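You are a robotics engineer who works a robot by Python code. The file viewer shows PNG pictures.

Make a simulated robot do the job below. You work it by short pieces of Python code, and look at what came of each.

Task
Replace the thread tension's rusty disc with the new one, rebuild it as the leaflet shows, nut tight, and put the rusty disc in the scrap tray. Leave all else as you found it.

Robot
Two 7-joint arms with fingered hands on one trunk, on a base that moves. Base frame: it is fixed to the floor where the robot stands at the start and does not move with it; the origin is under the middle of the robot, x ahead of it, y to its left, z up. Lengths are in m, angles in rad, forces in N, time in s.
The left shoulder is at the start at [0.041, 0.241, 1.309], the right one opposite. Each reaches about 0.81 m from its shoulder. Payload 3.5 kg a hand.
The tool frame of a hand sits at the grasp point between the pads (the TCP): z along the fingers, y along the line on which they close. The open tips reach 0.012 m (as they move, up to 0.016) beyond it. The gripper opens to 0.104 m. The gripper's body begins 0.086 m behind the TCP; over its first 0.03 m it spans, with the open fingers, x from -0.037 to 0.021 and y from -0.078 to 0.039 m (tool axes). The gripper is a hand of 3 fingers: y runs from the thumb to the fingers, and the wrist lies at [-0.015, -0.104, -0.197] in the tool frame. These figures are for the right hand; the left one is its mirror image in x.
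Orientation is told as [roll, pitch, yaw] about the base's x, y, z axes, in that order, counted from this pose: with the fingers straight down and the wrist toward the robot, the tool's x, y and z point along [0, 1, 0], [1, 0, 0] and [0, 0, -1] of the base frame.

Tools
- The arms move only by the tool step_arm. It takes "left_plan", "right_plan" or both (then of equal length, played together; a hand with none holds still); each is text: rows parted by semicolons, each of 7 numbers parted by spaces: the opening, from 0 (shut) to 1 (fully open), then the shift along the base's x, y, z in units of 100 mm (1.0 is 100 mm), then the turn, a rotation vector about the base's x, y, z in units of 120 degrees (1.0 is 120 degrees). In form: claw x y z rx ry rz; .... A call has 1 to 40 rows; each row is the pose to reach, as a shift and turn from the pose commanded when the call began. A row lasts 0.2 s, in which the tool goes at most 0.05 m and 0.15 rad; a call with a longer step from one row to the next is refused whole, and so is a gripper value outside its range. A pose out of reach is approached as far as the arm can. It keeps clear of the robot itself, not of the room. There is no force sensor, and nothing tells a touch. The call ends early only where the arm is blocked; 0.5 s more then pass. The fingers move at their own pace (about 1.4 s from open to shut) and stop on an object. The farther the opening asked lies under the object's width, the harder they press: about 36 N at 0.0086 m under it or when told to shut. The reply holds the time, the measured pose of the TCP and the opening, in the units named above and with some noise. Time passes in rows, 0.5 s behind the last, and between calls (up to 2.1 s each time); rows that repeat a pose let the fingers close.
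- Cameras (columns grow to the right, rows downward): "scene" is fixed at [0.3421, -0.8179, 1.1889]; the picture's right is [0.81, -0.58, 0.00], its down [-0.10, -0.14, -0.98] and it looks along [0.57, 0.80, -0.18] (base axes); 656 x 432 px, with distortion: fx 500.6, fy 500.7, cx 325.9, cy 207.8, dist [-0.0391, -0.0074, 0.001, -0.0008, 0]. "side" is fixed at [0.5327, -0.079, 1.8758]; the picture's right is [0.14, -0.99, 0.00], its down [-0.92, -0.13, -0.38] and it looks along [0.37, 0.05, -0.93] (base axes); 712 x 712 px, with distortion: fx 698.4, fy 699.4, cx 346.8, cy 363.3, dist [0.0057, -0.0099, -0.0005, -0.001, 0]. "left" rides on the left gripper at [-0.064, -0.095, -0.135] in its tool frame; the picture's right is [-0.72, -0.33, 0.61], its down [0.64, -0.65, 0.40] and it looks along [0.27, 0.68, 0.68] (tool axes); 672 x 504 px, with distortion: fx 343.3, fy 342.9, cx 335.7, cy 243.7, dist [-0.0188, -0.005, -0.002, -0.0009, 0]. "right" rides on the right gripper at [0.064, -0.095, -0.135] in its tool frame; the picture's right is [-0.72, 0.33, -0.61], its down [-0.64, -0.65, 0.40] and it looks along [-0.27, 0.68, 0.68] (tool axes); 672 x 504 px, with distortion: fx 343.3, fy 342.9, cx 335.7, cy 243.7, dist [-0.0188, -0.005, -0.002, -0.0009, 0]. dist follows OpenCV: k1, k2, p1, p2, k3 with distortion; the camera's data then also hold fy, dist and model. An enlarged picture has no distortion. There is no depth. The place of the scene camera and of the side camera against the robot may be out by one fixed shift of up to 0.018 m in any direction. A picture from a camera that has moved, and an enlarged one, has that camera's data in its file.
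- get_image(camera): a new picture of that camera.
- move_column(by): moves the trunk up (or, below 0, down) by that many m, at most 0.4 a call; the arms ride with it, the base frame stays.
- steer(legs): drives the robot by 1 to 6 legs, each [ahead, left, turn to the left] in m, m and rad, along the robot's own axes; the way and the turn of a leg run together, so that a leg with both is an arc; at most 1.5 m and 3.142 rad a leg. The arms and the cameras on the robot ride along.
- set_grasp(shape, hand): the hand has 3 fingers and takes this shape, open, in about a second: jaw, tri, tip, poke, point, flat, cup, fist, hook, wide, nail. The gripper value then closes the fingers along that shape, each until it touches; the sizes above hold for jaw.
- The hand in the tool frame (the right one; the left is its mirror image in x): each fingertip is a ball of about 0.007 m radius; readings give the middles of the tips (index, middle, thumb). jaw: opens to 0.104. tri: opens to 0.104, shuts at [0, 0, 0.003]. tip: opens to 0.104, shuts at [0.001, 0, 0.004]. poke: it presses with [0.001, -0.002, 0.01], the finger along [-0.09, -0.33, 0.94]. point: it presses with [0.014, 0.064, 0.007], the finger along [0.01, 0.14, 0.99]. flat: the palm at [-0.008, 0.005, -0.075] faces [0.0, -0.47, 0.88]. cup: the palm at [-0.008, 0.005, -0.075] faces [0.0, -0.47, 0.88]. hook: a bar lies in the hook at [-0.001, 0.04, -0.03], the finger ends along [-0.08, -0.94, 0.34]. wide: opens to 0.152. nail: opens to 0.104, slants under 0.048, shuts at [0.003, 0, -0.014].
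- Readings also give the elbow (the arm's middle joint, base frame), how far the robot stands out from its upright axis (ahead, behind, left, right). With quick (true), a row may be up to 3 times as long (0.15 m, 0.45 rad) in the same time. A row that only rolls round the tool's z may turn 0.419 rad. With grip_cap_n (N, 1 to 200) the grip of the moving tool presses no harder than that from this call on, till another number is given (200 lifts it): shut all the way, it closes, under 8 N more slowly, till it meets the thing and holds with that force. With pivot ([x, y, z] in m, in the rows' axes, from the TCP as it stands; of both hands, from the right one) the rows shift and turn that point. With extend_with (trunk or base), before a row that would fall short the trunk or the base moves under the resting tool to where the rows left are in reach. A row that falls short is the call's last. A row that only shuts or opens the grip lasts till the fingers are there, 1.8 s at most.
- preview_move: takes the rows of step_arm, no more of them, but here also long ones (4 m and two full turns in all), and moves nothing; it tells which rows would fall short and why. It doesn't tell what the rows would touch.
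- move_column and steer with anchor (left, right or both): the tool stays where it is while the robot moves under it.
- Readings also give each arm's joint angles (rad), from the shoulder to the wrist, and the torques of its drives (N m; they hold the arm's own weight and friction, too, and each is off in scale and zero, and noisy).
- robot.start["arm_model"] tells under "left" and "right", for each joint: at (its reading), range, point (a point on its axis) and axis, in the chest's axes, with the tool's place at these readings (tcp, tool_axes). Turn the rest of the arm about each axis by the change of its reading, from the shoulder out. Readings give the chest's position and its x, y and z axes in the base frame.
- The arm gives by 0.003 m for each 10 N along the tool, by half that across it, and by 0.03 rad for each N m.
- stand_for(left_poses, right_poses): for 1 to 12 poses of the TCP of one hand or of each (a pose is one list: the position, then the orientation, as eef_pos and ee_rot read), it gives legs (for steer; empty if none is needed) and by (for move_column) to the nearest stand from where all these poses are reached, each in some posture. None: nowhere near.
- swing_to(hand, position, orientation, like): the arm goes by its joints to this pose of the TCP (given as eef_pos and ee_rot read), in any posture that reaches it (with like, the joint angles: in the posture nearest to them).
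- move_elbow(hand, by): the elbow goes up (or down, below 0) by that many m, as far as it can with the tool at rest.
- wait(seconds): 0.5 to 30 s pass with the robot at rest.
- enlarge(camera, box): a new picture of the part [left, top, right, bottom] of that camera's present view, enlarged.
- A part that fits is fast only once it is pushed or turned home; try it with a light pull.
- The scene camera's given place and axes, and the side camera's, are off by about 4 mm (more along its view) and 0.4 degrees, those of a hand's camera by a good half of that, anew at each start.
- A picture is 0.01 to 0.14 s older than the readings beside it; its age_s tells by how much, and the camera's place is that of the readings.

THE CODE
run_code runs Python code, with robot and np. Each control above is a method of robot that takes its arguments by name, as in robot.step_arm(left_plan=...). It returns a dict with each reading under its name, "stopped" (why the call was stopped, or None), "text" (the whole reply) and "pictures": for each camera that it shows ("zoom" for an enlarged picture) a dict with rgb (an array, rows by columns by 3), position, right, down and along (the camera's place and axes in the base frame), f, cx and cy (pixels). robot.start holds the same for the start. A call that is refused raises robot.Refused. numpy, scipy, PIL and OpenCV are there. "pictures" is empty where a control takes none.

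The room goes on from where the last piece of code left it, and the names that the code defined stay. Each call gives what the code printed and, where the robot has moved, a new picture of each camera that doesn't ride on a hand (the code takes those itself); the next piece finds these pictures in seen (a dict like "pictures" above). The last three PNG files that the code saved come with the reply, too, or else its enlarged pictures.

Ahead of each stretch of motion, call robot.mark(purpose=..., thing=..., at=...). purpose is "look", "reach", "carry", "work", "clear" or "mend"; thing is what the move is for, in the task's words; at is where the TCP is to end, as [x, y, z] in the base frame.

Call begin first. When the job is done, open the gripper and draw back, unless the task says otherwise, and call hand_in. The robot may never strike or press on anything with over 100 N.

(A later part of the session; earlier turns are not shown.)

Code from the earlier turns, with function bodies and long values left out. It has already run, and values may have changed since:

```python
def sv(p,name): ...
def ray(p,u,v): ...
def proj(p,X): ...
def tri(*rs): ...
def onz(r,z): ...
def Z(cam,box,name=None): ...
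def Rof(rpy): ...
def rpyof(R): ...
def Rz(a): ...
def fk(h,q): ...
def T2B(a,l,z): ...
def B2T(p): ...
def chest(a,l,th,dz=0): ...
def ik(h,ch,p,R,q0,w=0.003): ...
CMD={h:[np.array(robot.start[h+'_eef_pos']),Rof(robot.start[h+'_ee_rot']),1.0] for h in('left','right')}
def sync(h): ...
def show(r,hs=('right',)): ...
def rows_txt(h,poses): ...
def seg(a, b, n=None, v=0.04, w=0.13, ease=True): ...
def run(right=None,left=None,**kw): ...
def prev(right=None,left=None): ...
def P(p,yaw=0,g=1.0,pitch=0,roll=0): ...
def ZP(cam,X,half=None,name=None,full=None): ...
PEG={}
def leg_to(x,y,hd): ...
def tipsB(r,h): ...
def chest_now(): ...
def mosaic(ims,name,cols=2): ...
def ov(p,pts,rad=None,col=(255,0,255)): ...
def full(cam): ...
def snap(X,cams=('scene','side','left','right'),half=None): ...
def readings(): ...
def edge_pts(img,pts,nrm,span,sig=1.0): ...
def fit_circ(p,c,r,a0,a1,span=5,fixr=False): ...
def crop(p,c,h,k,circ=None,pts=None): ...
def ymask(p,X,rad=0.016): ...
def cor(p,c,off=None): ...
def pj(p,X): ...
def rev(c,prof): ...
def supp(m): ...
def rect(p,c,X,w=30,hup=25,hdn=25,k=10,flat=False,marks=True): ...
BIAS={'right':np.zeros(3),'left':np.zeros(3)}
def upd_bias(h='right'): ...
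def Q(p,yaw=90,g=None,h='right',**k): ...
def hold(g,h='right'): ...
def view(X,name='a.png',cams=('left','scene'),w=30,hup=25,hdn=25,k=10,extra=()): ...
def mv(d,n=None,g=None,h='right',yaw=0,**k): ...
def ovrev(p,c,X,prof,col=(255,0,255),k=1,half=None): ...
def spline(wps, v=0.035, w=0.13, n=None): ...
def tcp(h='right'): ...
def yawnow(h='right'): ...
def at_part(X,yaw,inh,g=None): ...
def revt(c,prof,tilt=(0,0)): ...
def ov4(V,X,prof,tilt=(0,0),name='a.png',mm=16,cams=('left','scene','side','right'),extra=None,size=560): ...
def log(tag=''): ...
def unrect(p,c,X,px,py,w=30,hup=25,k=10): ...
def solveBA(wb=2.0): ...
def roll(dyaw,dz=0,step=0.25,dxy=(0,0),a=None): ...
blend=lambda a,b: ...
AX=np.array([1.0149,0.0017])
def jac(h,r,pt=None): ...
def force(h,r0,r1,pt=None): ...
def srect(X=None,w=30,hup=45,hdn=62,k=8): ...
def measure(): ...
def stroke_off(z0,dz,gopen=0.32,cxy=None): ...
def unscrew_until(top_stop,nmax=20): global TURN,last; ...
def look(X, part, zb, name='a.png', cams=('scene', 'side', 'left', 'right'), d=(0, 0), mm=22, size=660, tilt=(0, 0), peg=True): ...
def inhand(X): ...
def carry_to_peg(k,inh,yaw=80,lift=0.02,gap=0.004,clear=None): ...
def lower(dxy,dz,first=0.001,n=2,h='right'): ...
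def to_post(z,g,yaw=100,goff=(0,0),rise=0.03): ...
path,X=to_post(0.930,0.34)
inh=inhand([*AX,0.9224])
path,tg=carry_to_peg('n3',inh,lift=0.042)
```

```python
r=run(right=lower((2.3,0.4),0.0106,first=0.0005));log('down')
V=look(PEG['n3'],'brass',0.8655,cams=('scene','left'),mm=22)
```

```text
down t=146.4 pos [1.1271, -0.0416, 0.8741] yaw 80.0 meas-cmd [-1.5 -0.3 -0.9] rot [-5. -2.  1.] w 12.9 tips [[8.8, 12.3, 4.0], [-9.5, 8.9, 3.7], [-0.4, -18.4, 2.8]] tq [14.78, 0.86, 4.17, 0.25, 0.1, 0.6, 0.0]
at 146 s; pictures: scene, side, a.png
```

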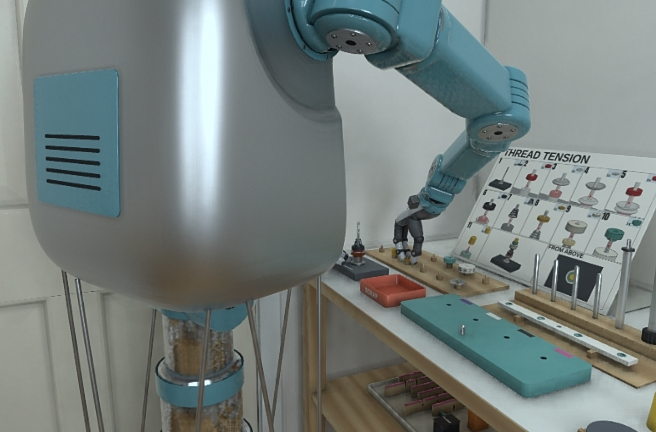

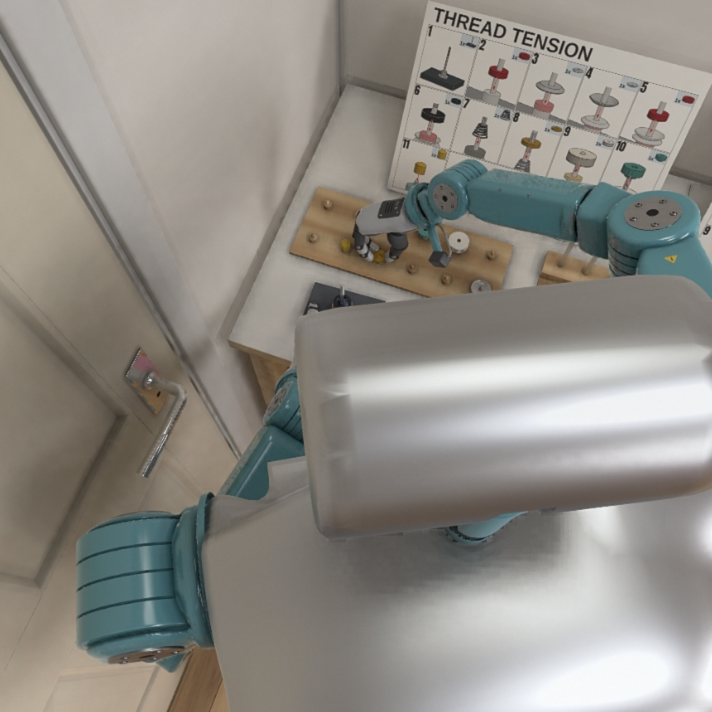

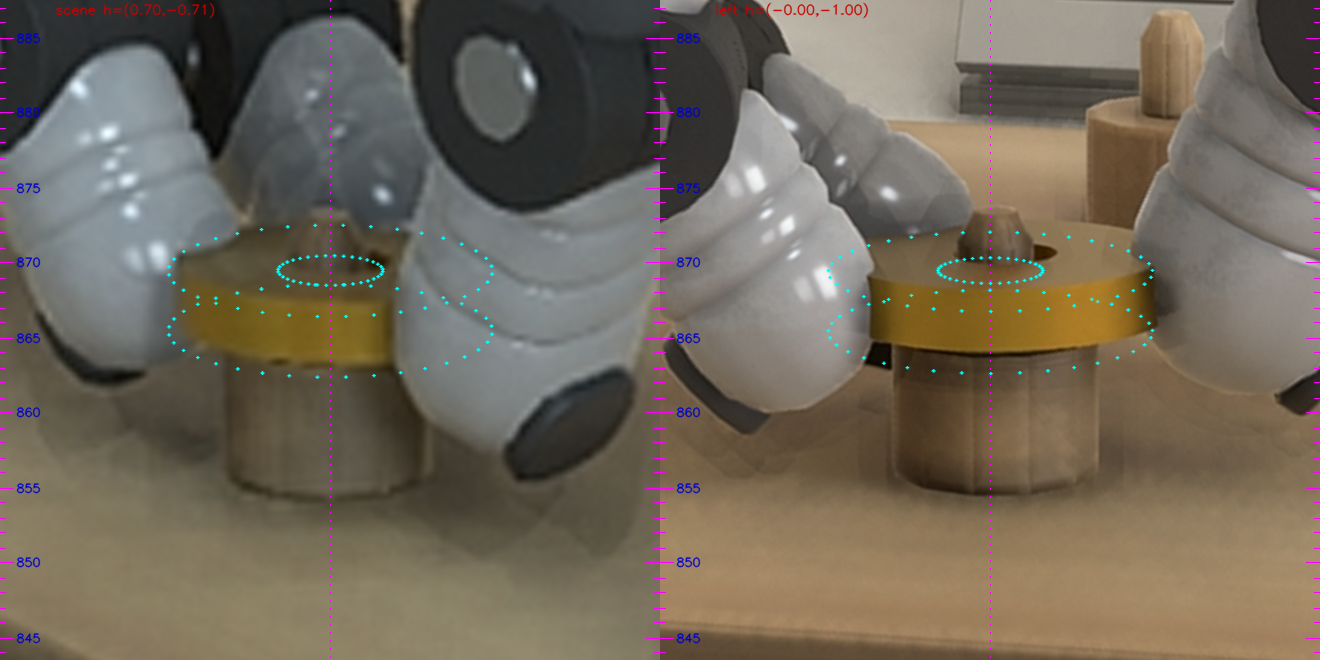

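```python
robot.mark(purpose='clear',thing='brass washer on its peg',at=list(tcp()))
r=run(right=hold(0.31));log('open')
BIAS['right']=np.array([0.0010,0.0010,0.001])
path,X=to_post(0.9222,0.31)
robot.mark(purpose='reach',thing='spring',at=list(X))
r=run(right=path);log('pre');print('err',(tcp()-X)*1000)
V=look(AX,'spring',0.9072,mm=28)
```

```text
open t=147.8 pos [1.1275, -0.042, 0.8742] yaw 80.0 meas-cmd [-1.1 -0.7 -0.8] rot [-5. -2.  1.] w 31.5 tips [[8.1, 23.2, 3.8], [-9.0, 22.6, 3.7], [-0.3, -23.8, 2.6]] tq [14.78, 0.53, 4.35, 0.66, 0.3, 0.6, 0.01]
pre t=150.3 pos [1.015, 0.003, 0.9222] yaw 99.9 meas-cmd [-1.1  1.5 -1. ] rot [-1. -3. -2.] w 31.5 tips [[8.1, 23.2, 3.8], [-9.0, 22.6, 3.7], [-0.3, -23.8, 2.6]] tq [14.46, 0.8, 5.07, 1.17, 0.21, 0.71, 0.07]
err [-0.1084  2.4818  0.    ]
at 150 s; pictures: scene, side, a.png
```

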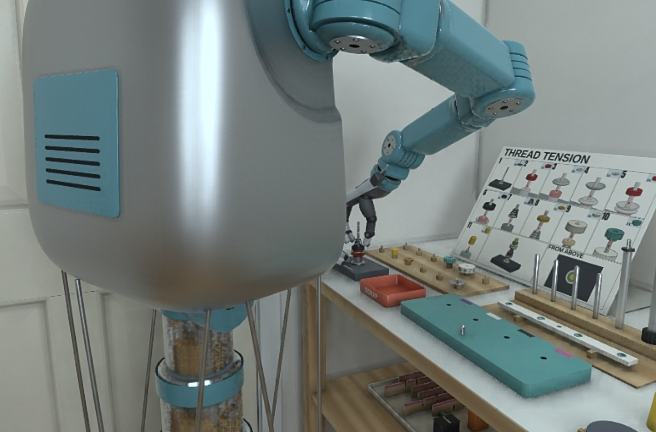

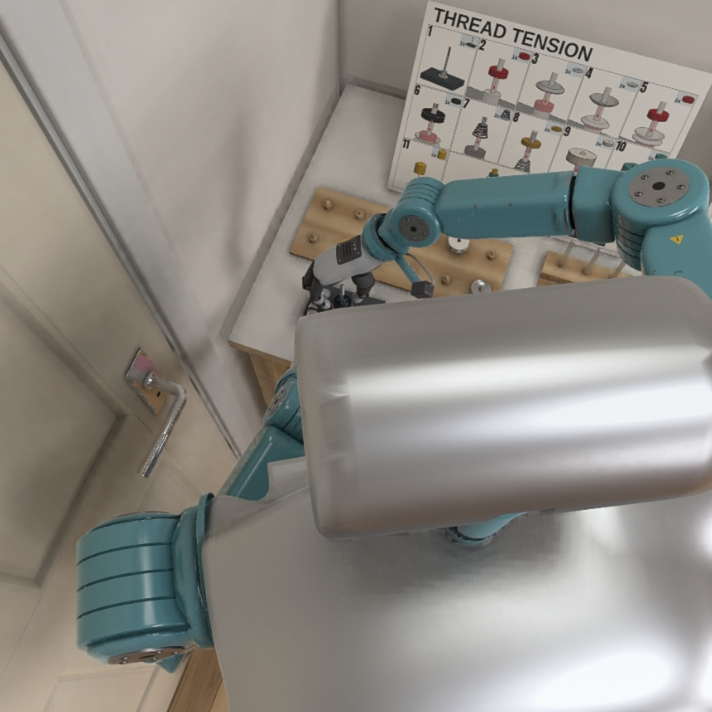

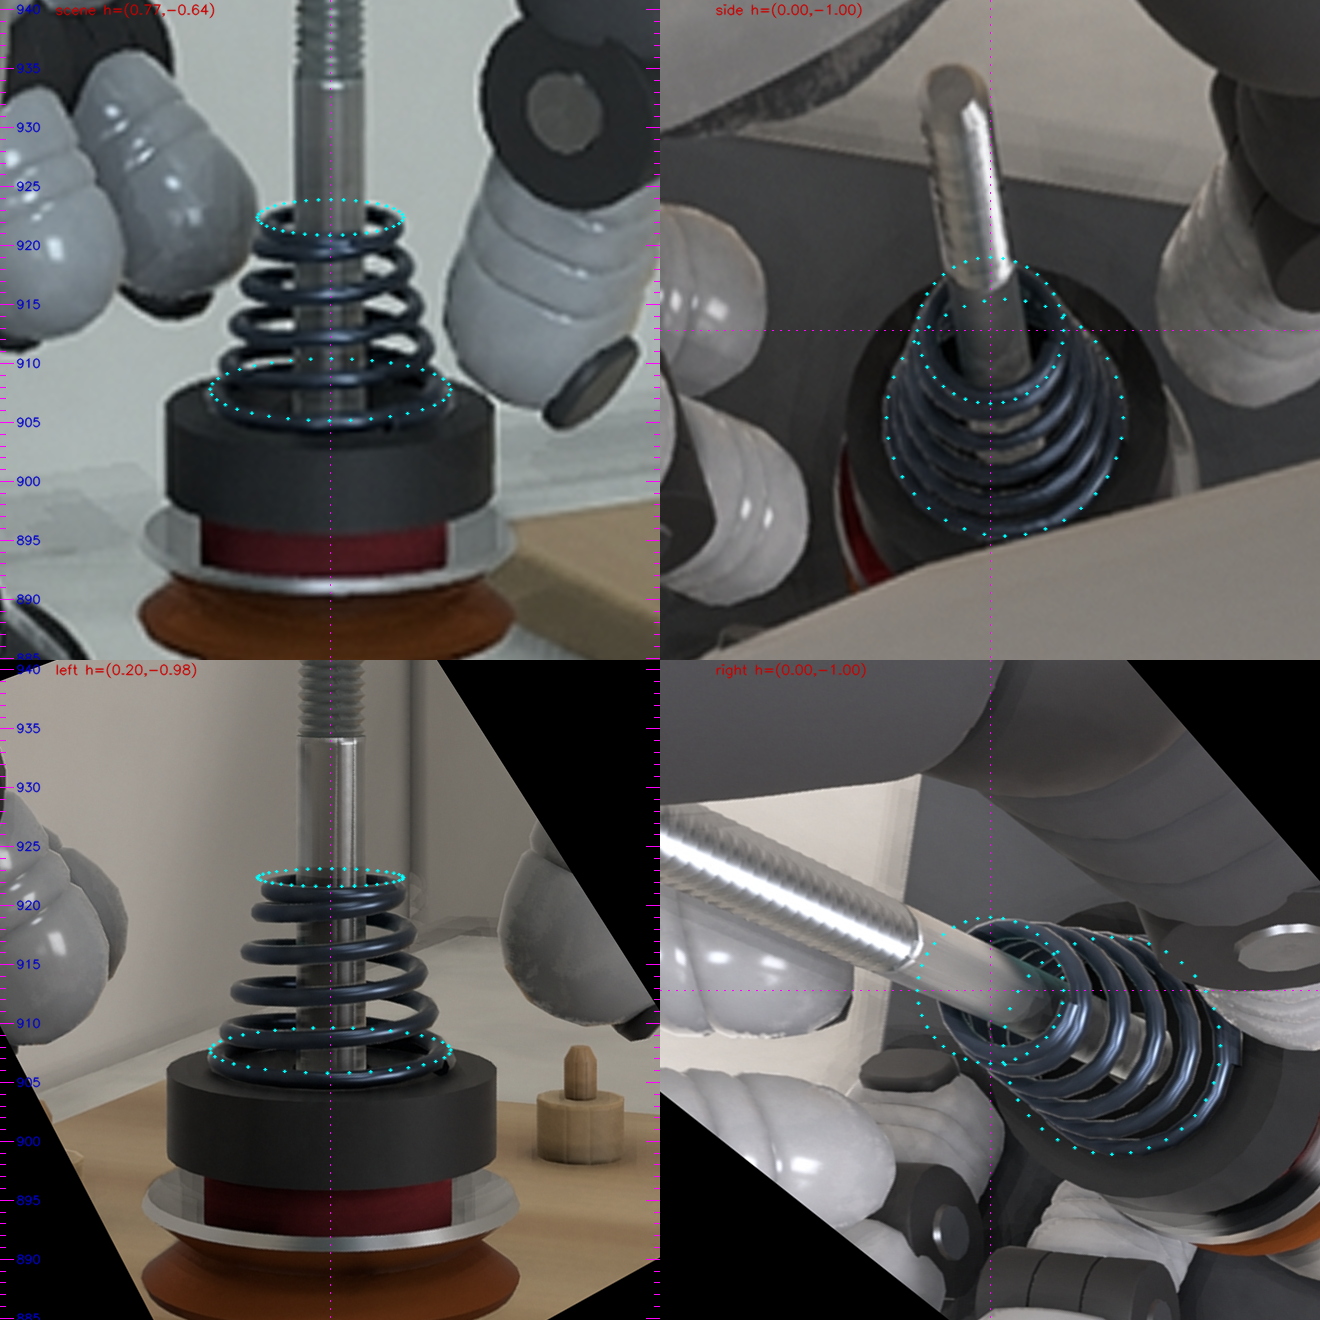

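```python
a=mv([0.0004,-0.0022,0],n=1,g=0.26)
r=run(right=a+[[a[-1][0],a[-1][1],0.0]],grip_cap_n=6);log('grip')
V=look(AX,'spring',0.9072,mm=24)
```

```text
grip t=153.0 pos [1.0139, 0.0012, 0.9228] yaw 99.8 meas-cmd [-2.6  1.9 -0.4] rot [ 0. -1. -3.] w 4.9 tips [[9.4, 7.9, 4.0], [-9.5, 8.3, 3.7], [-0.7, -12.5, 3.0]] tq [13.53, 1.19, 4.28, 0.82, 0.19, 0.2, 0.0]
at 153 s; pictures: scene, side, a.png
```

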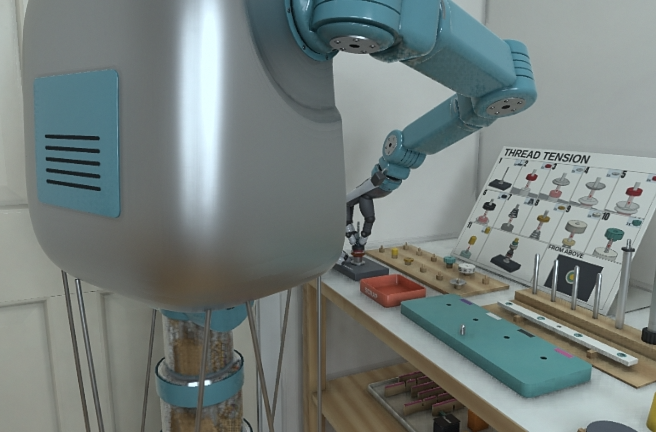

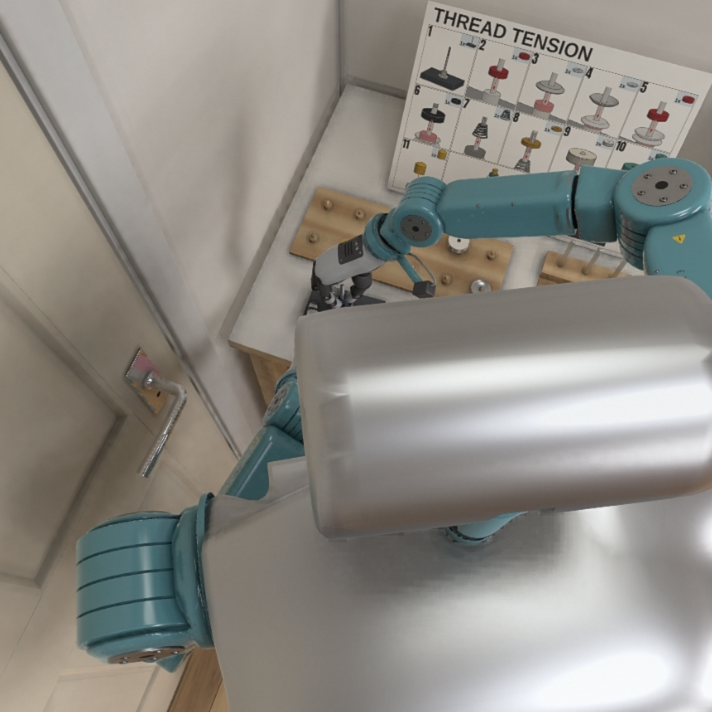

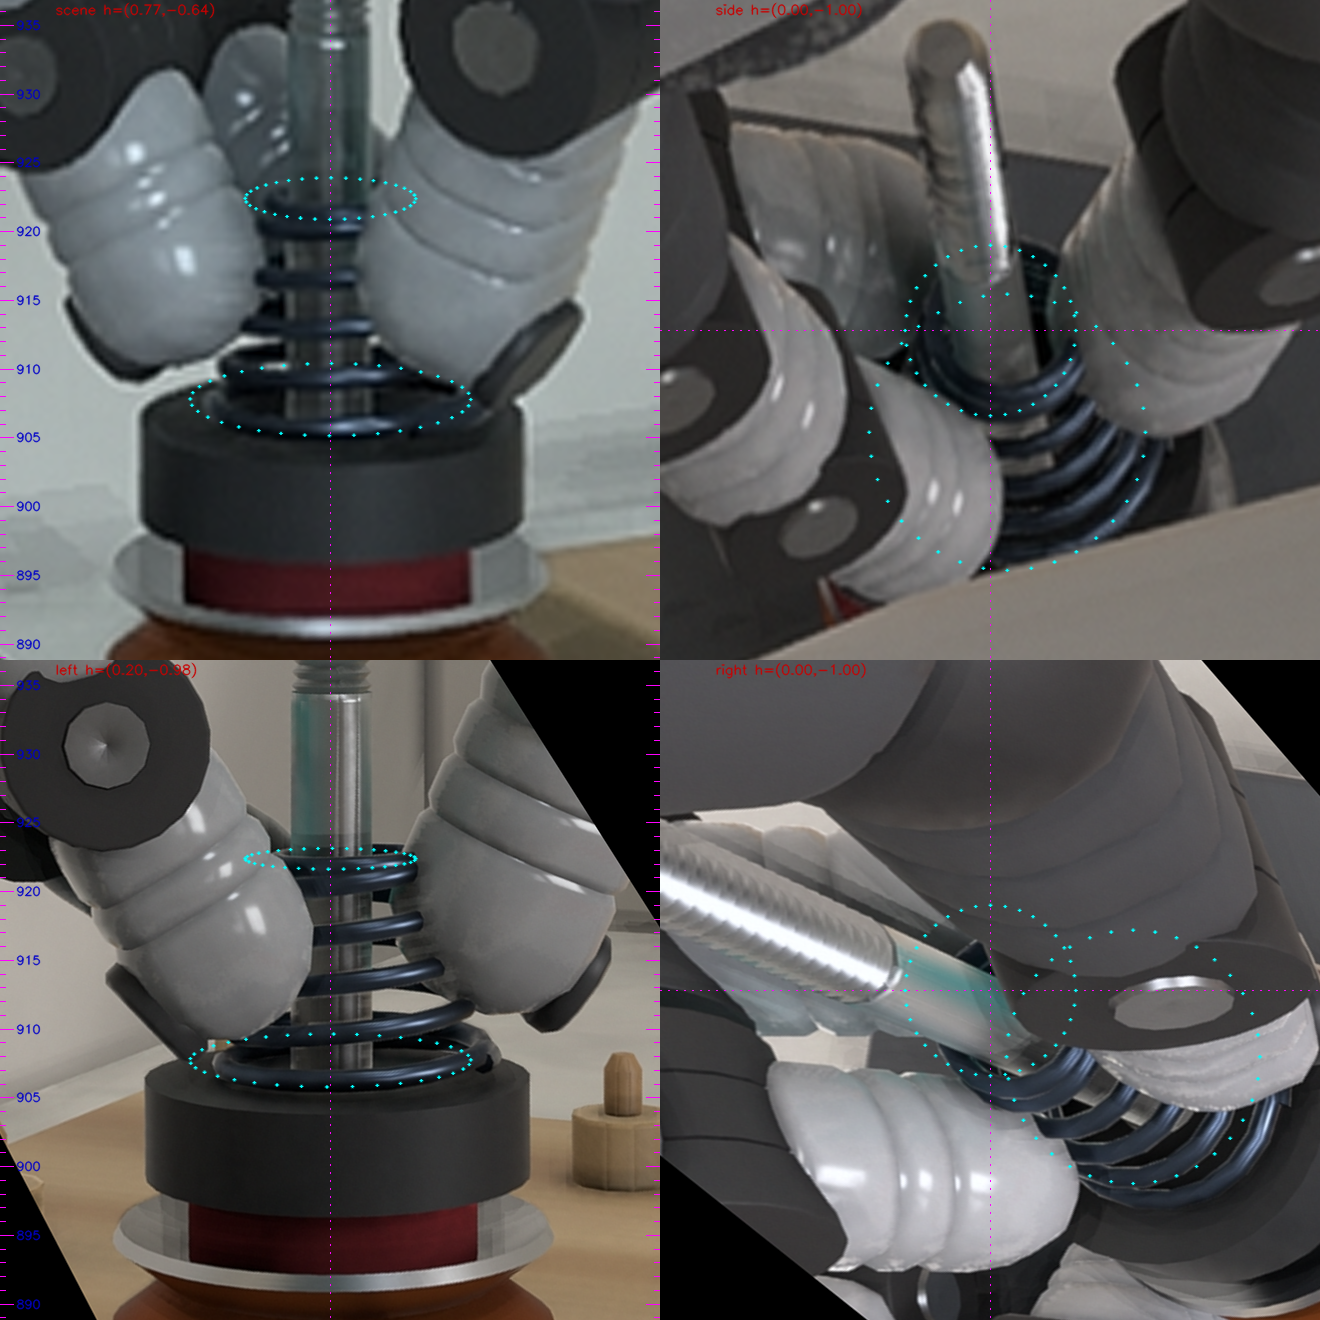

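```python
z0=tcp()[2]
robot.mark(purpose='carry',thing='spring, to a peg',at=list(PEG['n5']+[0,0,0.008]))
r=run(right=mv([0.0005,-0.0005,0.053],n=5));log('up')
V=look(AX,'spring',0.9072+tcp()[2]-z0,mm=24)
```

```text
up t=154.6 pos [1.0173, -0.0023, 0.9757] yaw 99.8 meas-cmd [ 0.3 -1.1 -0.5] rot [ 0. -1. -3.] w 1.6 tips [[7.6, 2.8, 4.2], [-8.3, 3.2, 3.2], [-0.1, -6.3, 1.0]] tq [13.76, 0.15, 5.59, 0.41, 0.29, 0.63, -0.01]
at 155 s; pictures: scene, side, a.png
```

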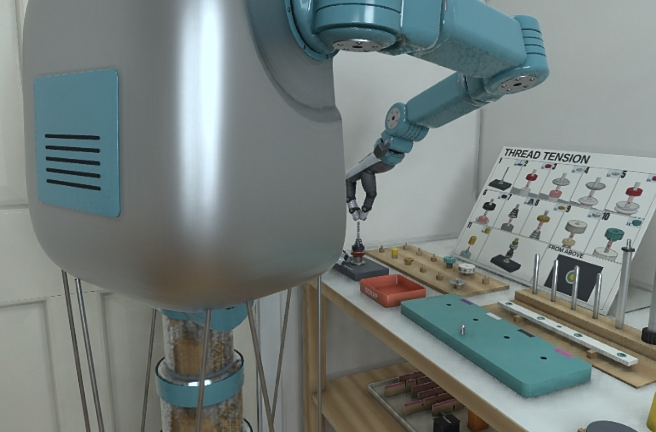

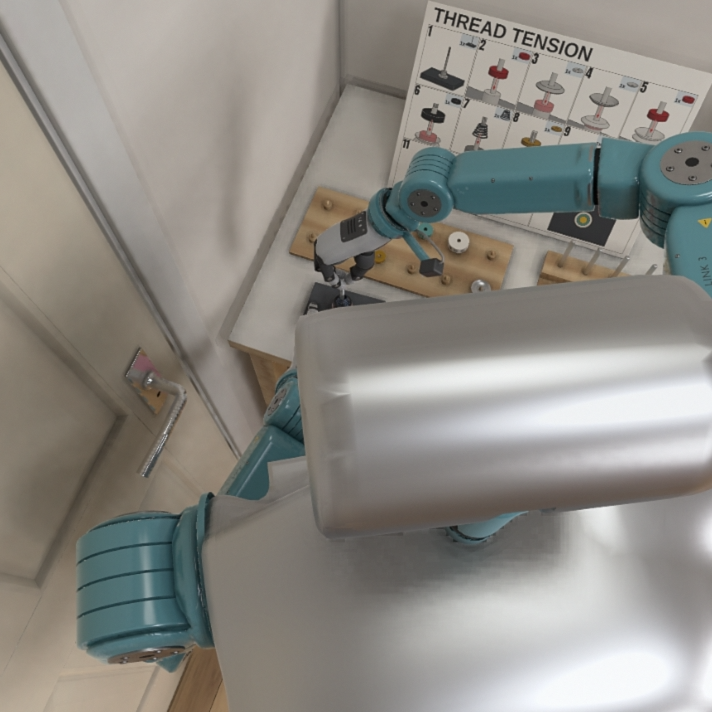

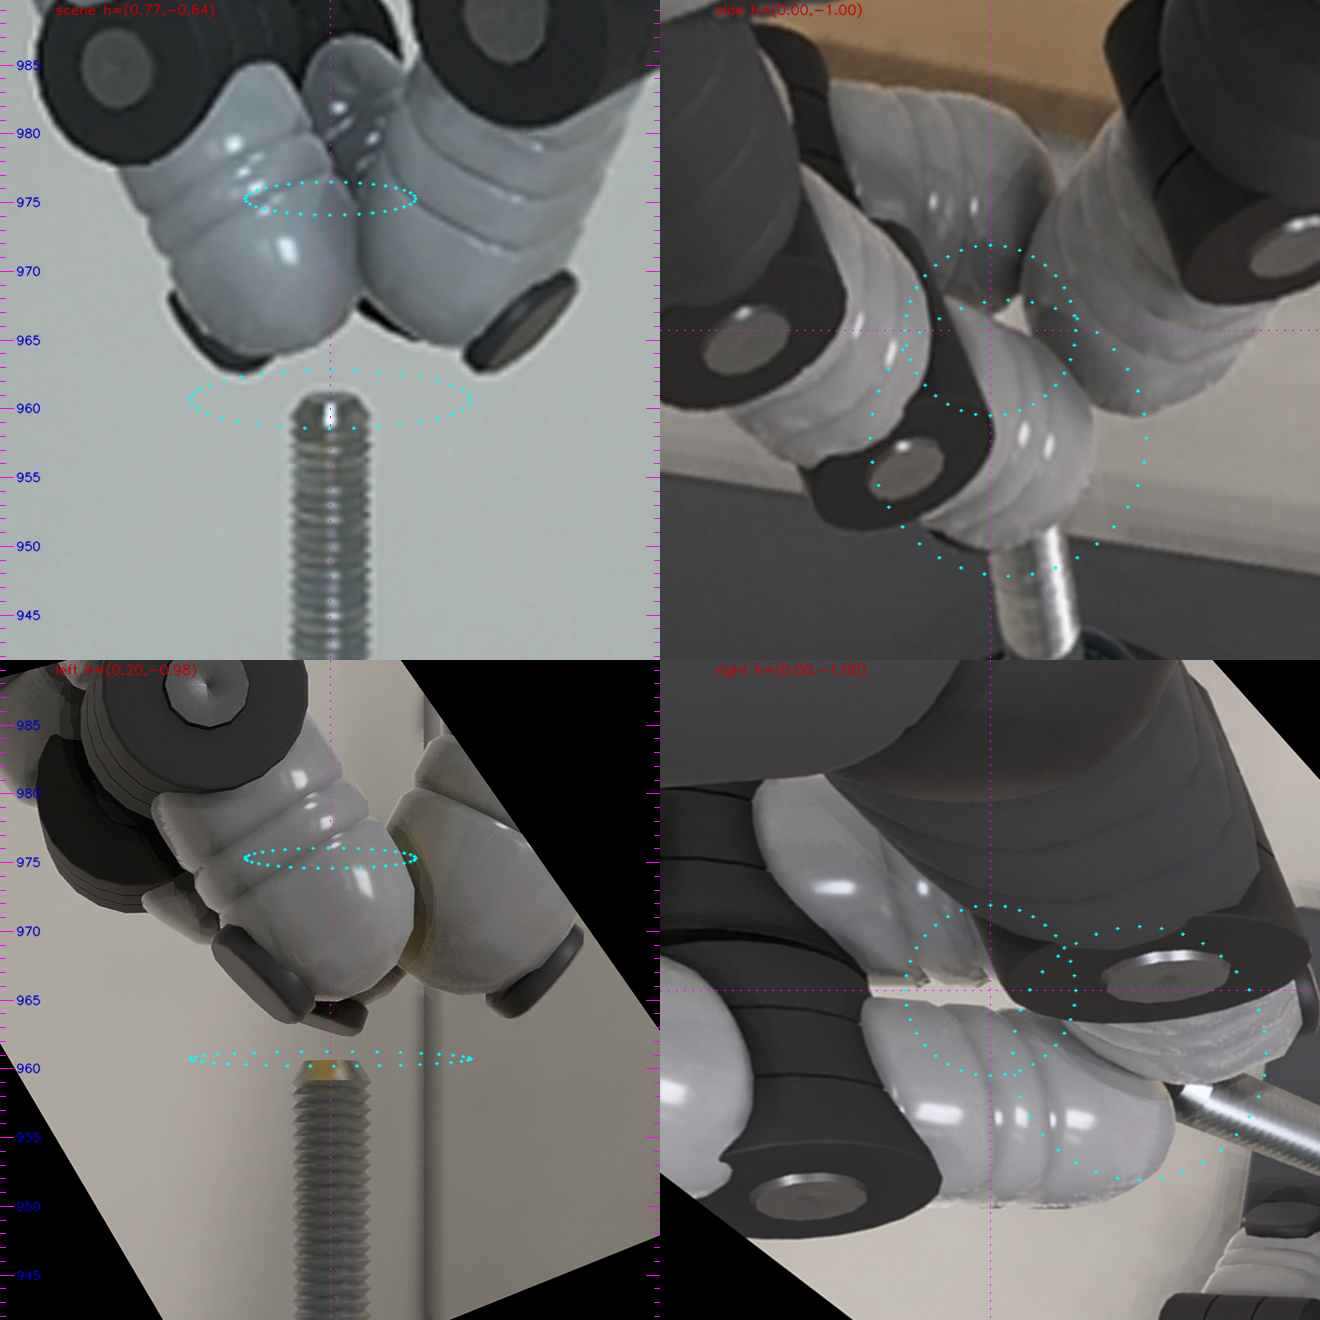

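```python
V=look(AX,'spring',0.9072,mm=28,cams=('scene','left'));print(measure())
```

```text
{'dh': 0.125, 'dz': -0.125, 'score': 0.98, 'nut_top': None}
at 155 s; pictures: a.png
```

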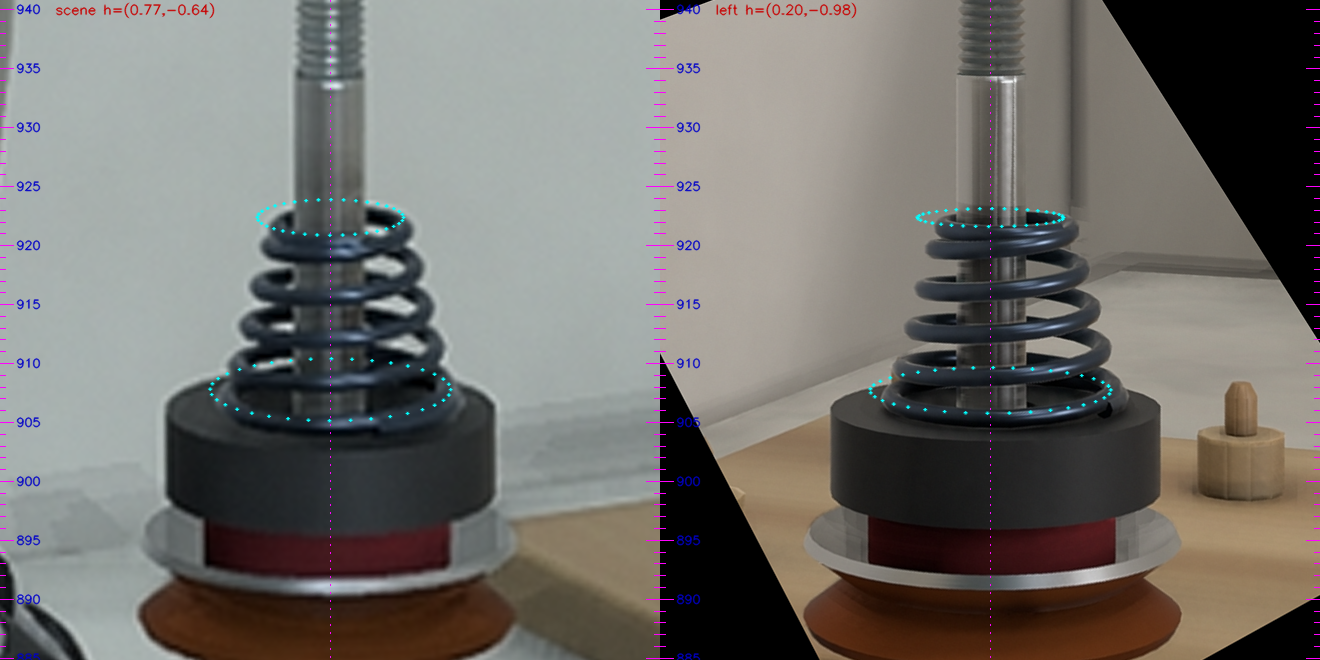

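```python
X=np.r_[AX,0.9098]-Rz(np.radians(100))@[0.0012,0,0]
BIAS['right']=np.array([0.0008,0.0,0.001])
robot.mark(purpose='mend',thing='black washer with the spring on it',at=list(X))
a=[[CMD['right'][0].copy(),CMD['right'][1].copy(),0.40]]
r=run(right=a+seg(a[-1],Q(X,100,0.40),n=4),grip_cap_n=10);log('pre');print('err',(tcp()-X)*1000)
V=look(AX,'black',0.8996,mm=32)
```

```text
pre t=156.9 pos [1.0145, 0.0001, 0.91] yaw 99.8 meas-cmd [-1.4 -0.4 -0.8] rot [-2. -1. -3.] w 40.4 tips [[9.2, 27.3, 4.1], [-8.5, 28.6, 4.2], [-0.2, -29.0, 3.1]] tq [13.93, 0.33, 5.27, 0.84, 0.19, 0.68, 0.04]
err [-0.6084 -0.4182  0.2   ]
at 157 s; pictures: scene, side, a.png
```

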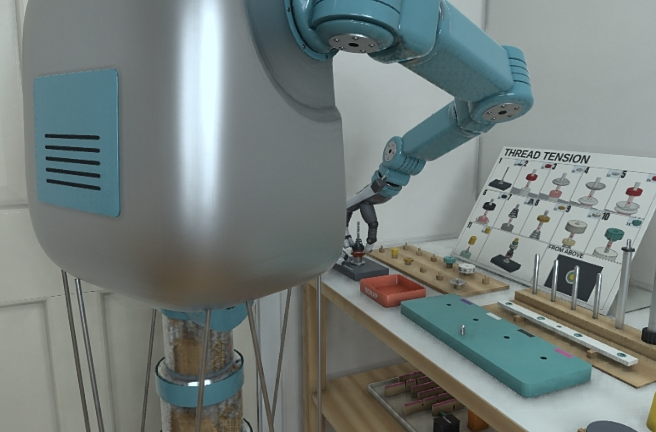

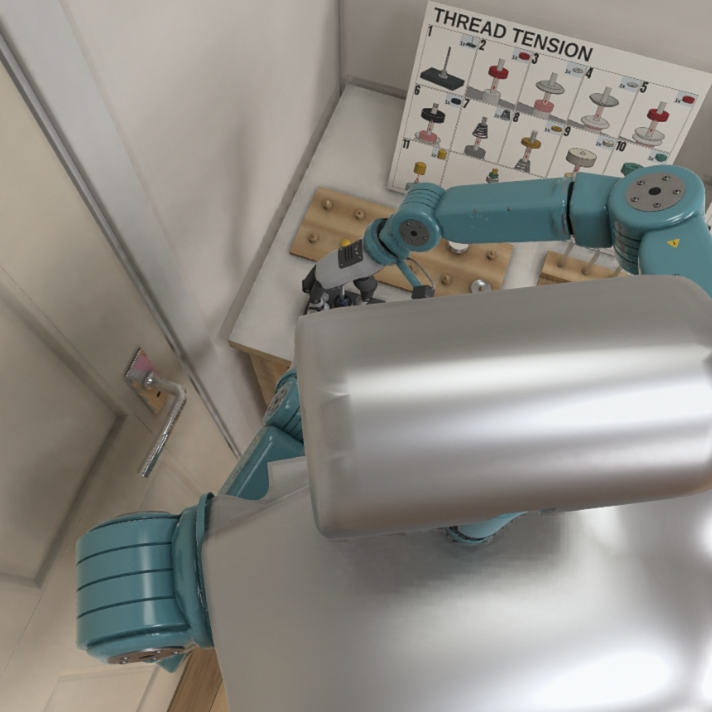

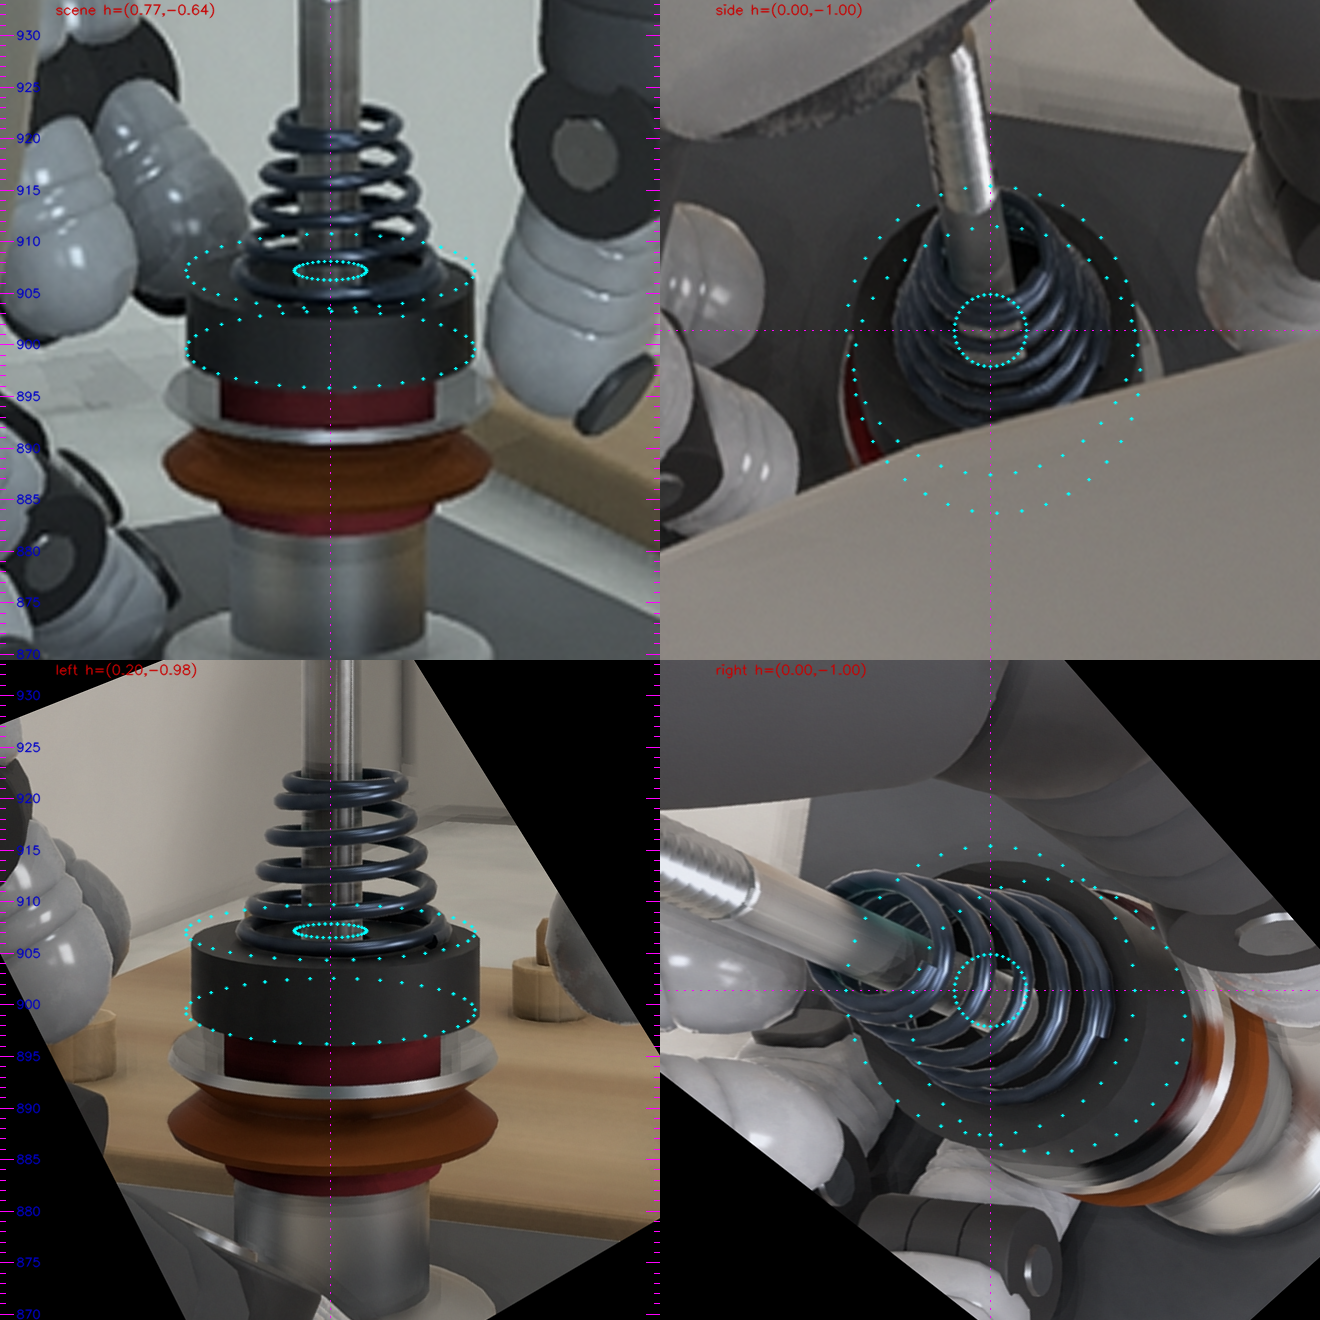

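```python
r=run(right=hold(0.0));log('grip');z0=tcp()[2]
inh=inhand([*AX,0.8994]);print(inh)
robot.mark(purpose='carry',thing='black washer and spring, to a peg',at=list(PEG['n5']+[0,0,0.003]))
r=run(right=mv([0,0,0.059],n=6));log('up')
V=look(AX,'black',0.8996+tcp()[2]-z0,mm=30);print(measure())
```

```text
grip t=158.3 pos [1.0148, 0.0002, 0.9101] yaw 99.8 meas-cmd [-1.1 -0.3 -0.7] rot [-2. -1. -3.] w 20.3 tips [[9.2, 15.9, 3.6], [-9.0, 14.3, 2.7], [0.6, -18.7, 3.1]] tq [13.81, 0.57, 4.84, 1.0, 0.24, 0.56, 0.02]
[ 0.0015 -0.0004 -0.0107]
up t=160.0 pos [1.0153, 0.0013, 0.9678] yaw 99.8 meas-cmd [-0.6  0.8 -2. ] rot [ 0. -1. -3.] w 18.4 tips [[9.2, 15.9, 3.6], [-7.7, 14.6, 3.5], [0.6, -18.7, 3.1]] tq [13.53, -0.44, 5.28, 1.12, 0.59, 0.52, 0.03]
{'dh': -0.125, 'dz': -0.125, 'score': 0.64, 'nut_top': None}
at 160 s; pictures: scene, side, a.png
```

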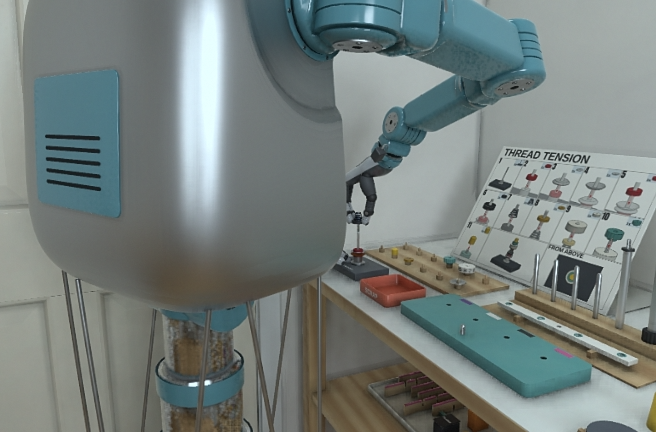

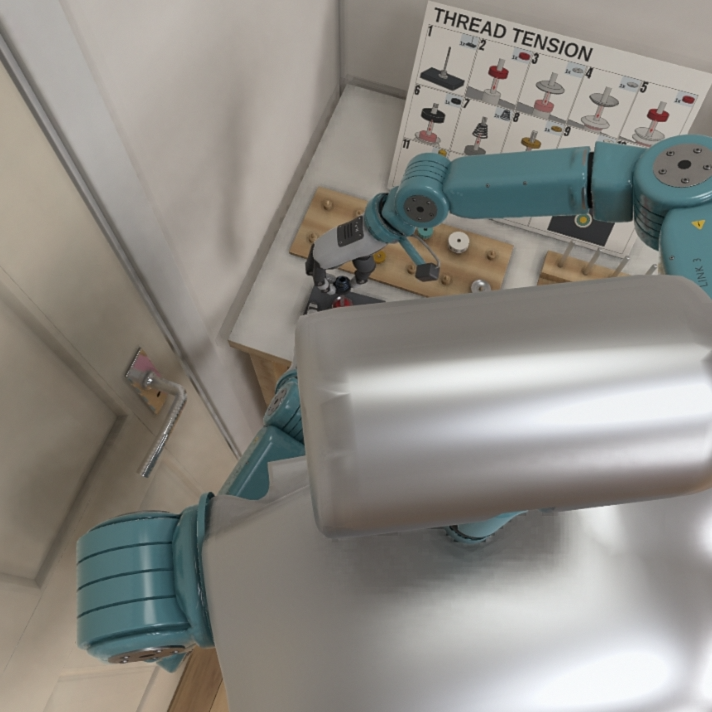

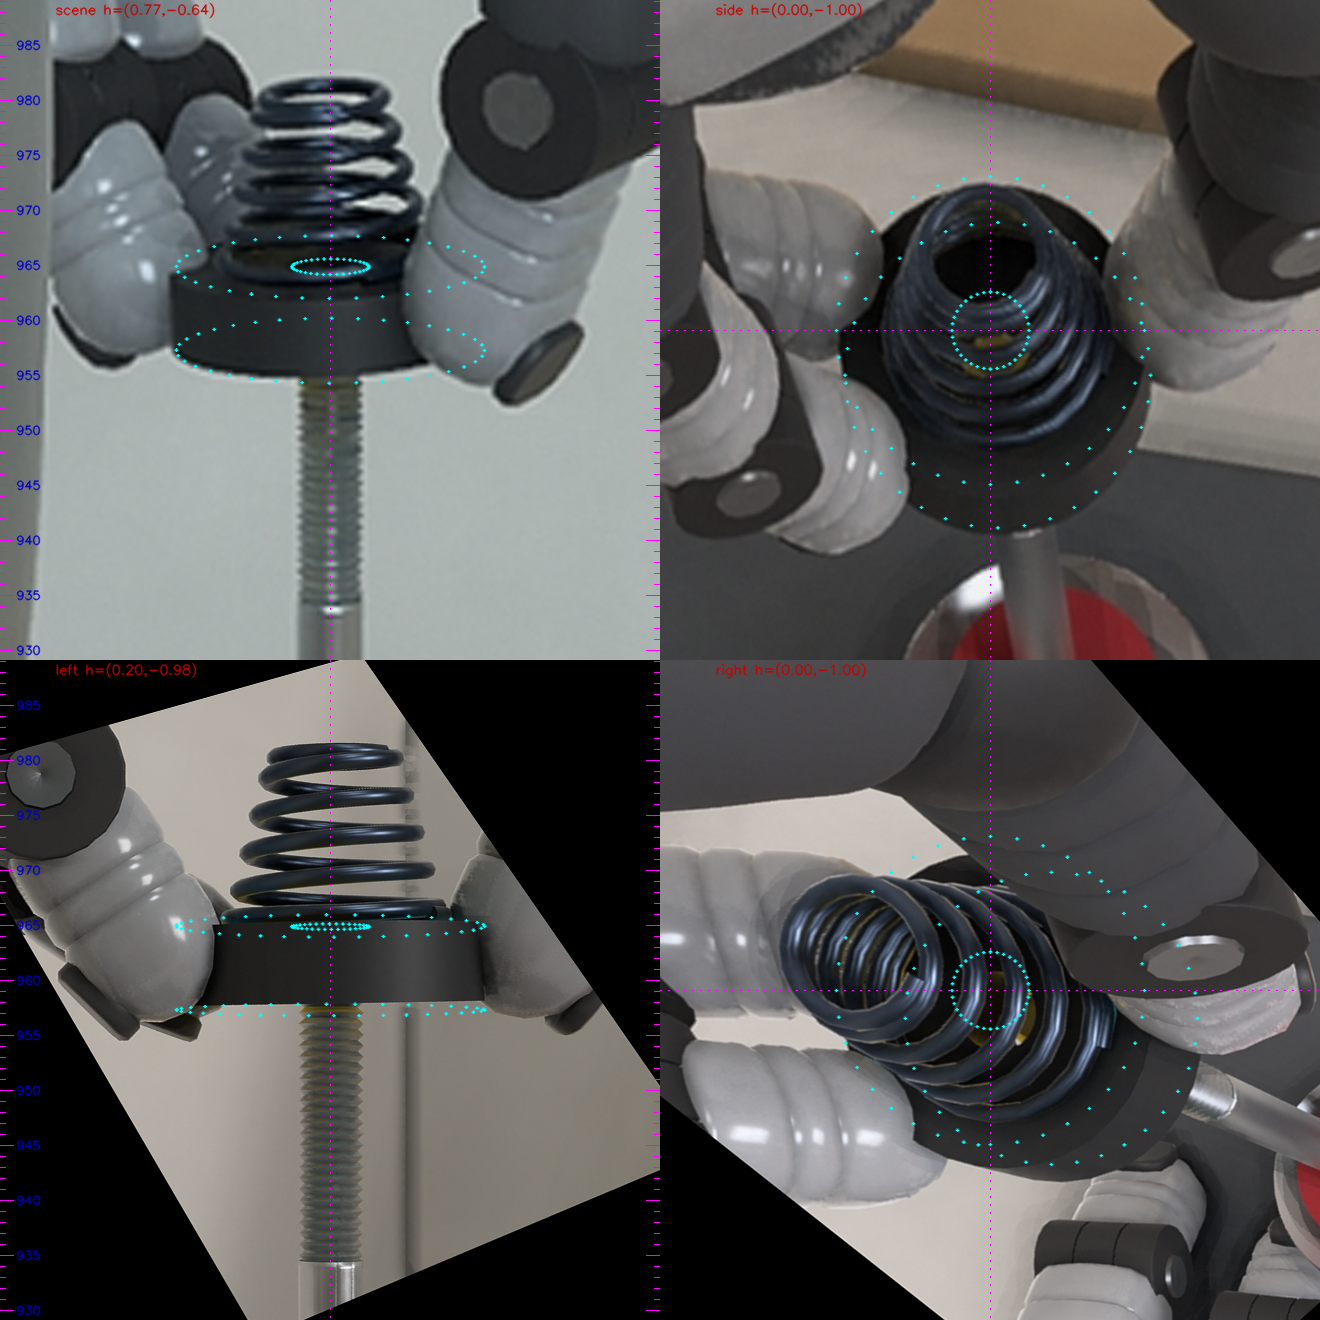

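```python
def carry_gentle(tg,lift=0.012,v=0.026,above=0.07):
    up=mv([0,0,lift],n=max(2,int(np.ceil(lift/0.01))),ease=False);a=up[-1]
    return up+spline([a,[a[0]+[0,0,0.02],a[1],a[2]],[tg[0]+[0,0,above],tg[1],tg[2]],tg],v=v)
inh=np.array([0.0012,0.0,-0.0103])
BIAS['right']=np.array([0.0012,0.0012,0.001])
tg=at_part(PEG['n5']+[0,0,0.004],80,inh)
r=run(right=carry_gentle(tg));log('hover')
V=look(PEG['n5'],'black',tcp()[2]+inh[2],mm=25)
```

```text
hover t=164.0 pos [1.1028, -0.1568, 0.8884] yaw 80.0 meas-cmd [-0.6 -0.6 -0.1] rot [-0. -1.  1.] w 17.8 tips [[9.2, 15.9, 3.6], [-9.7, 14.3, 3.9], [-1.3, -19.0, 3.5]] tq [12.67, 1.99, 5.05, 0.67, 0.32, 0.56, -0.02]
at 164 s; pictures: scene, side, a.png
```

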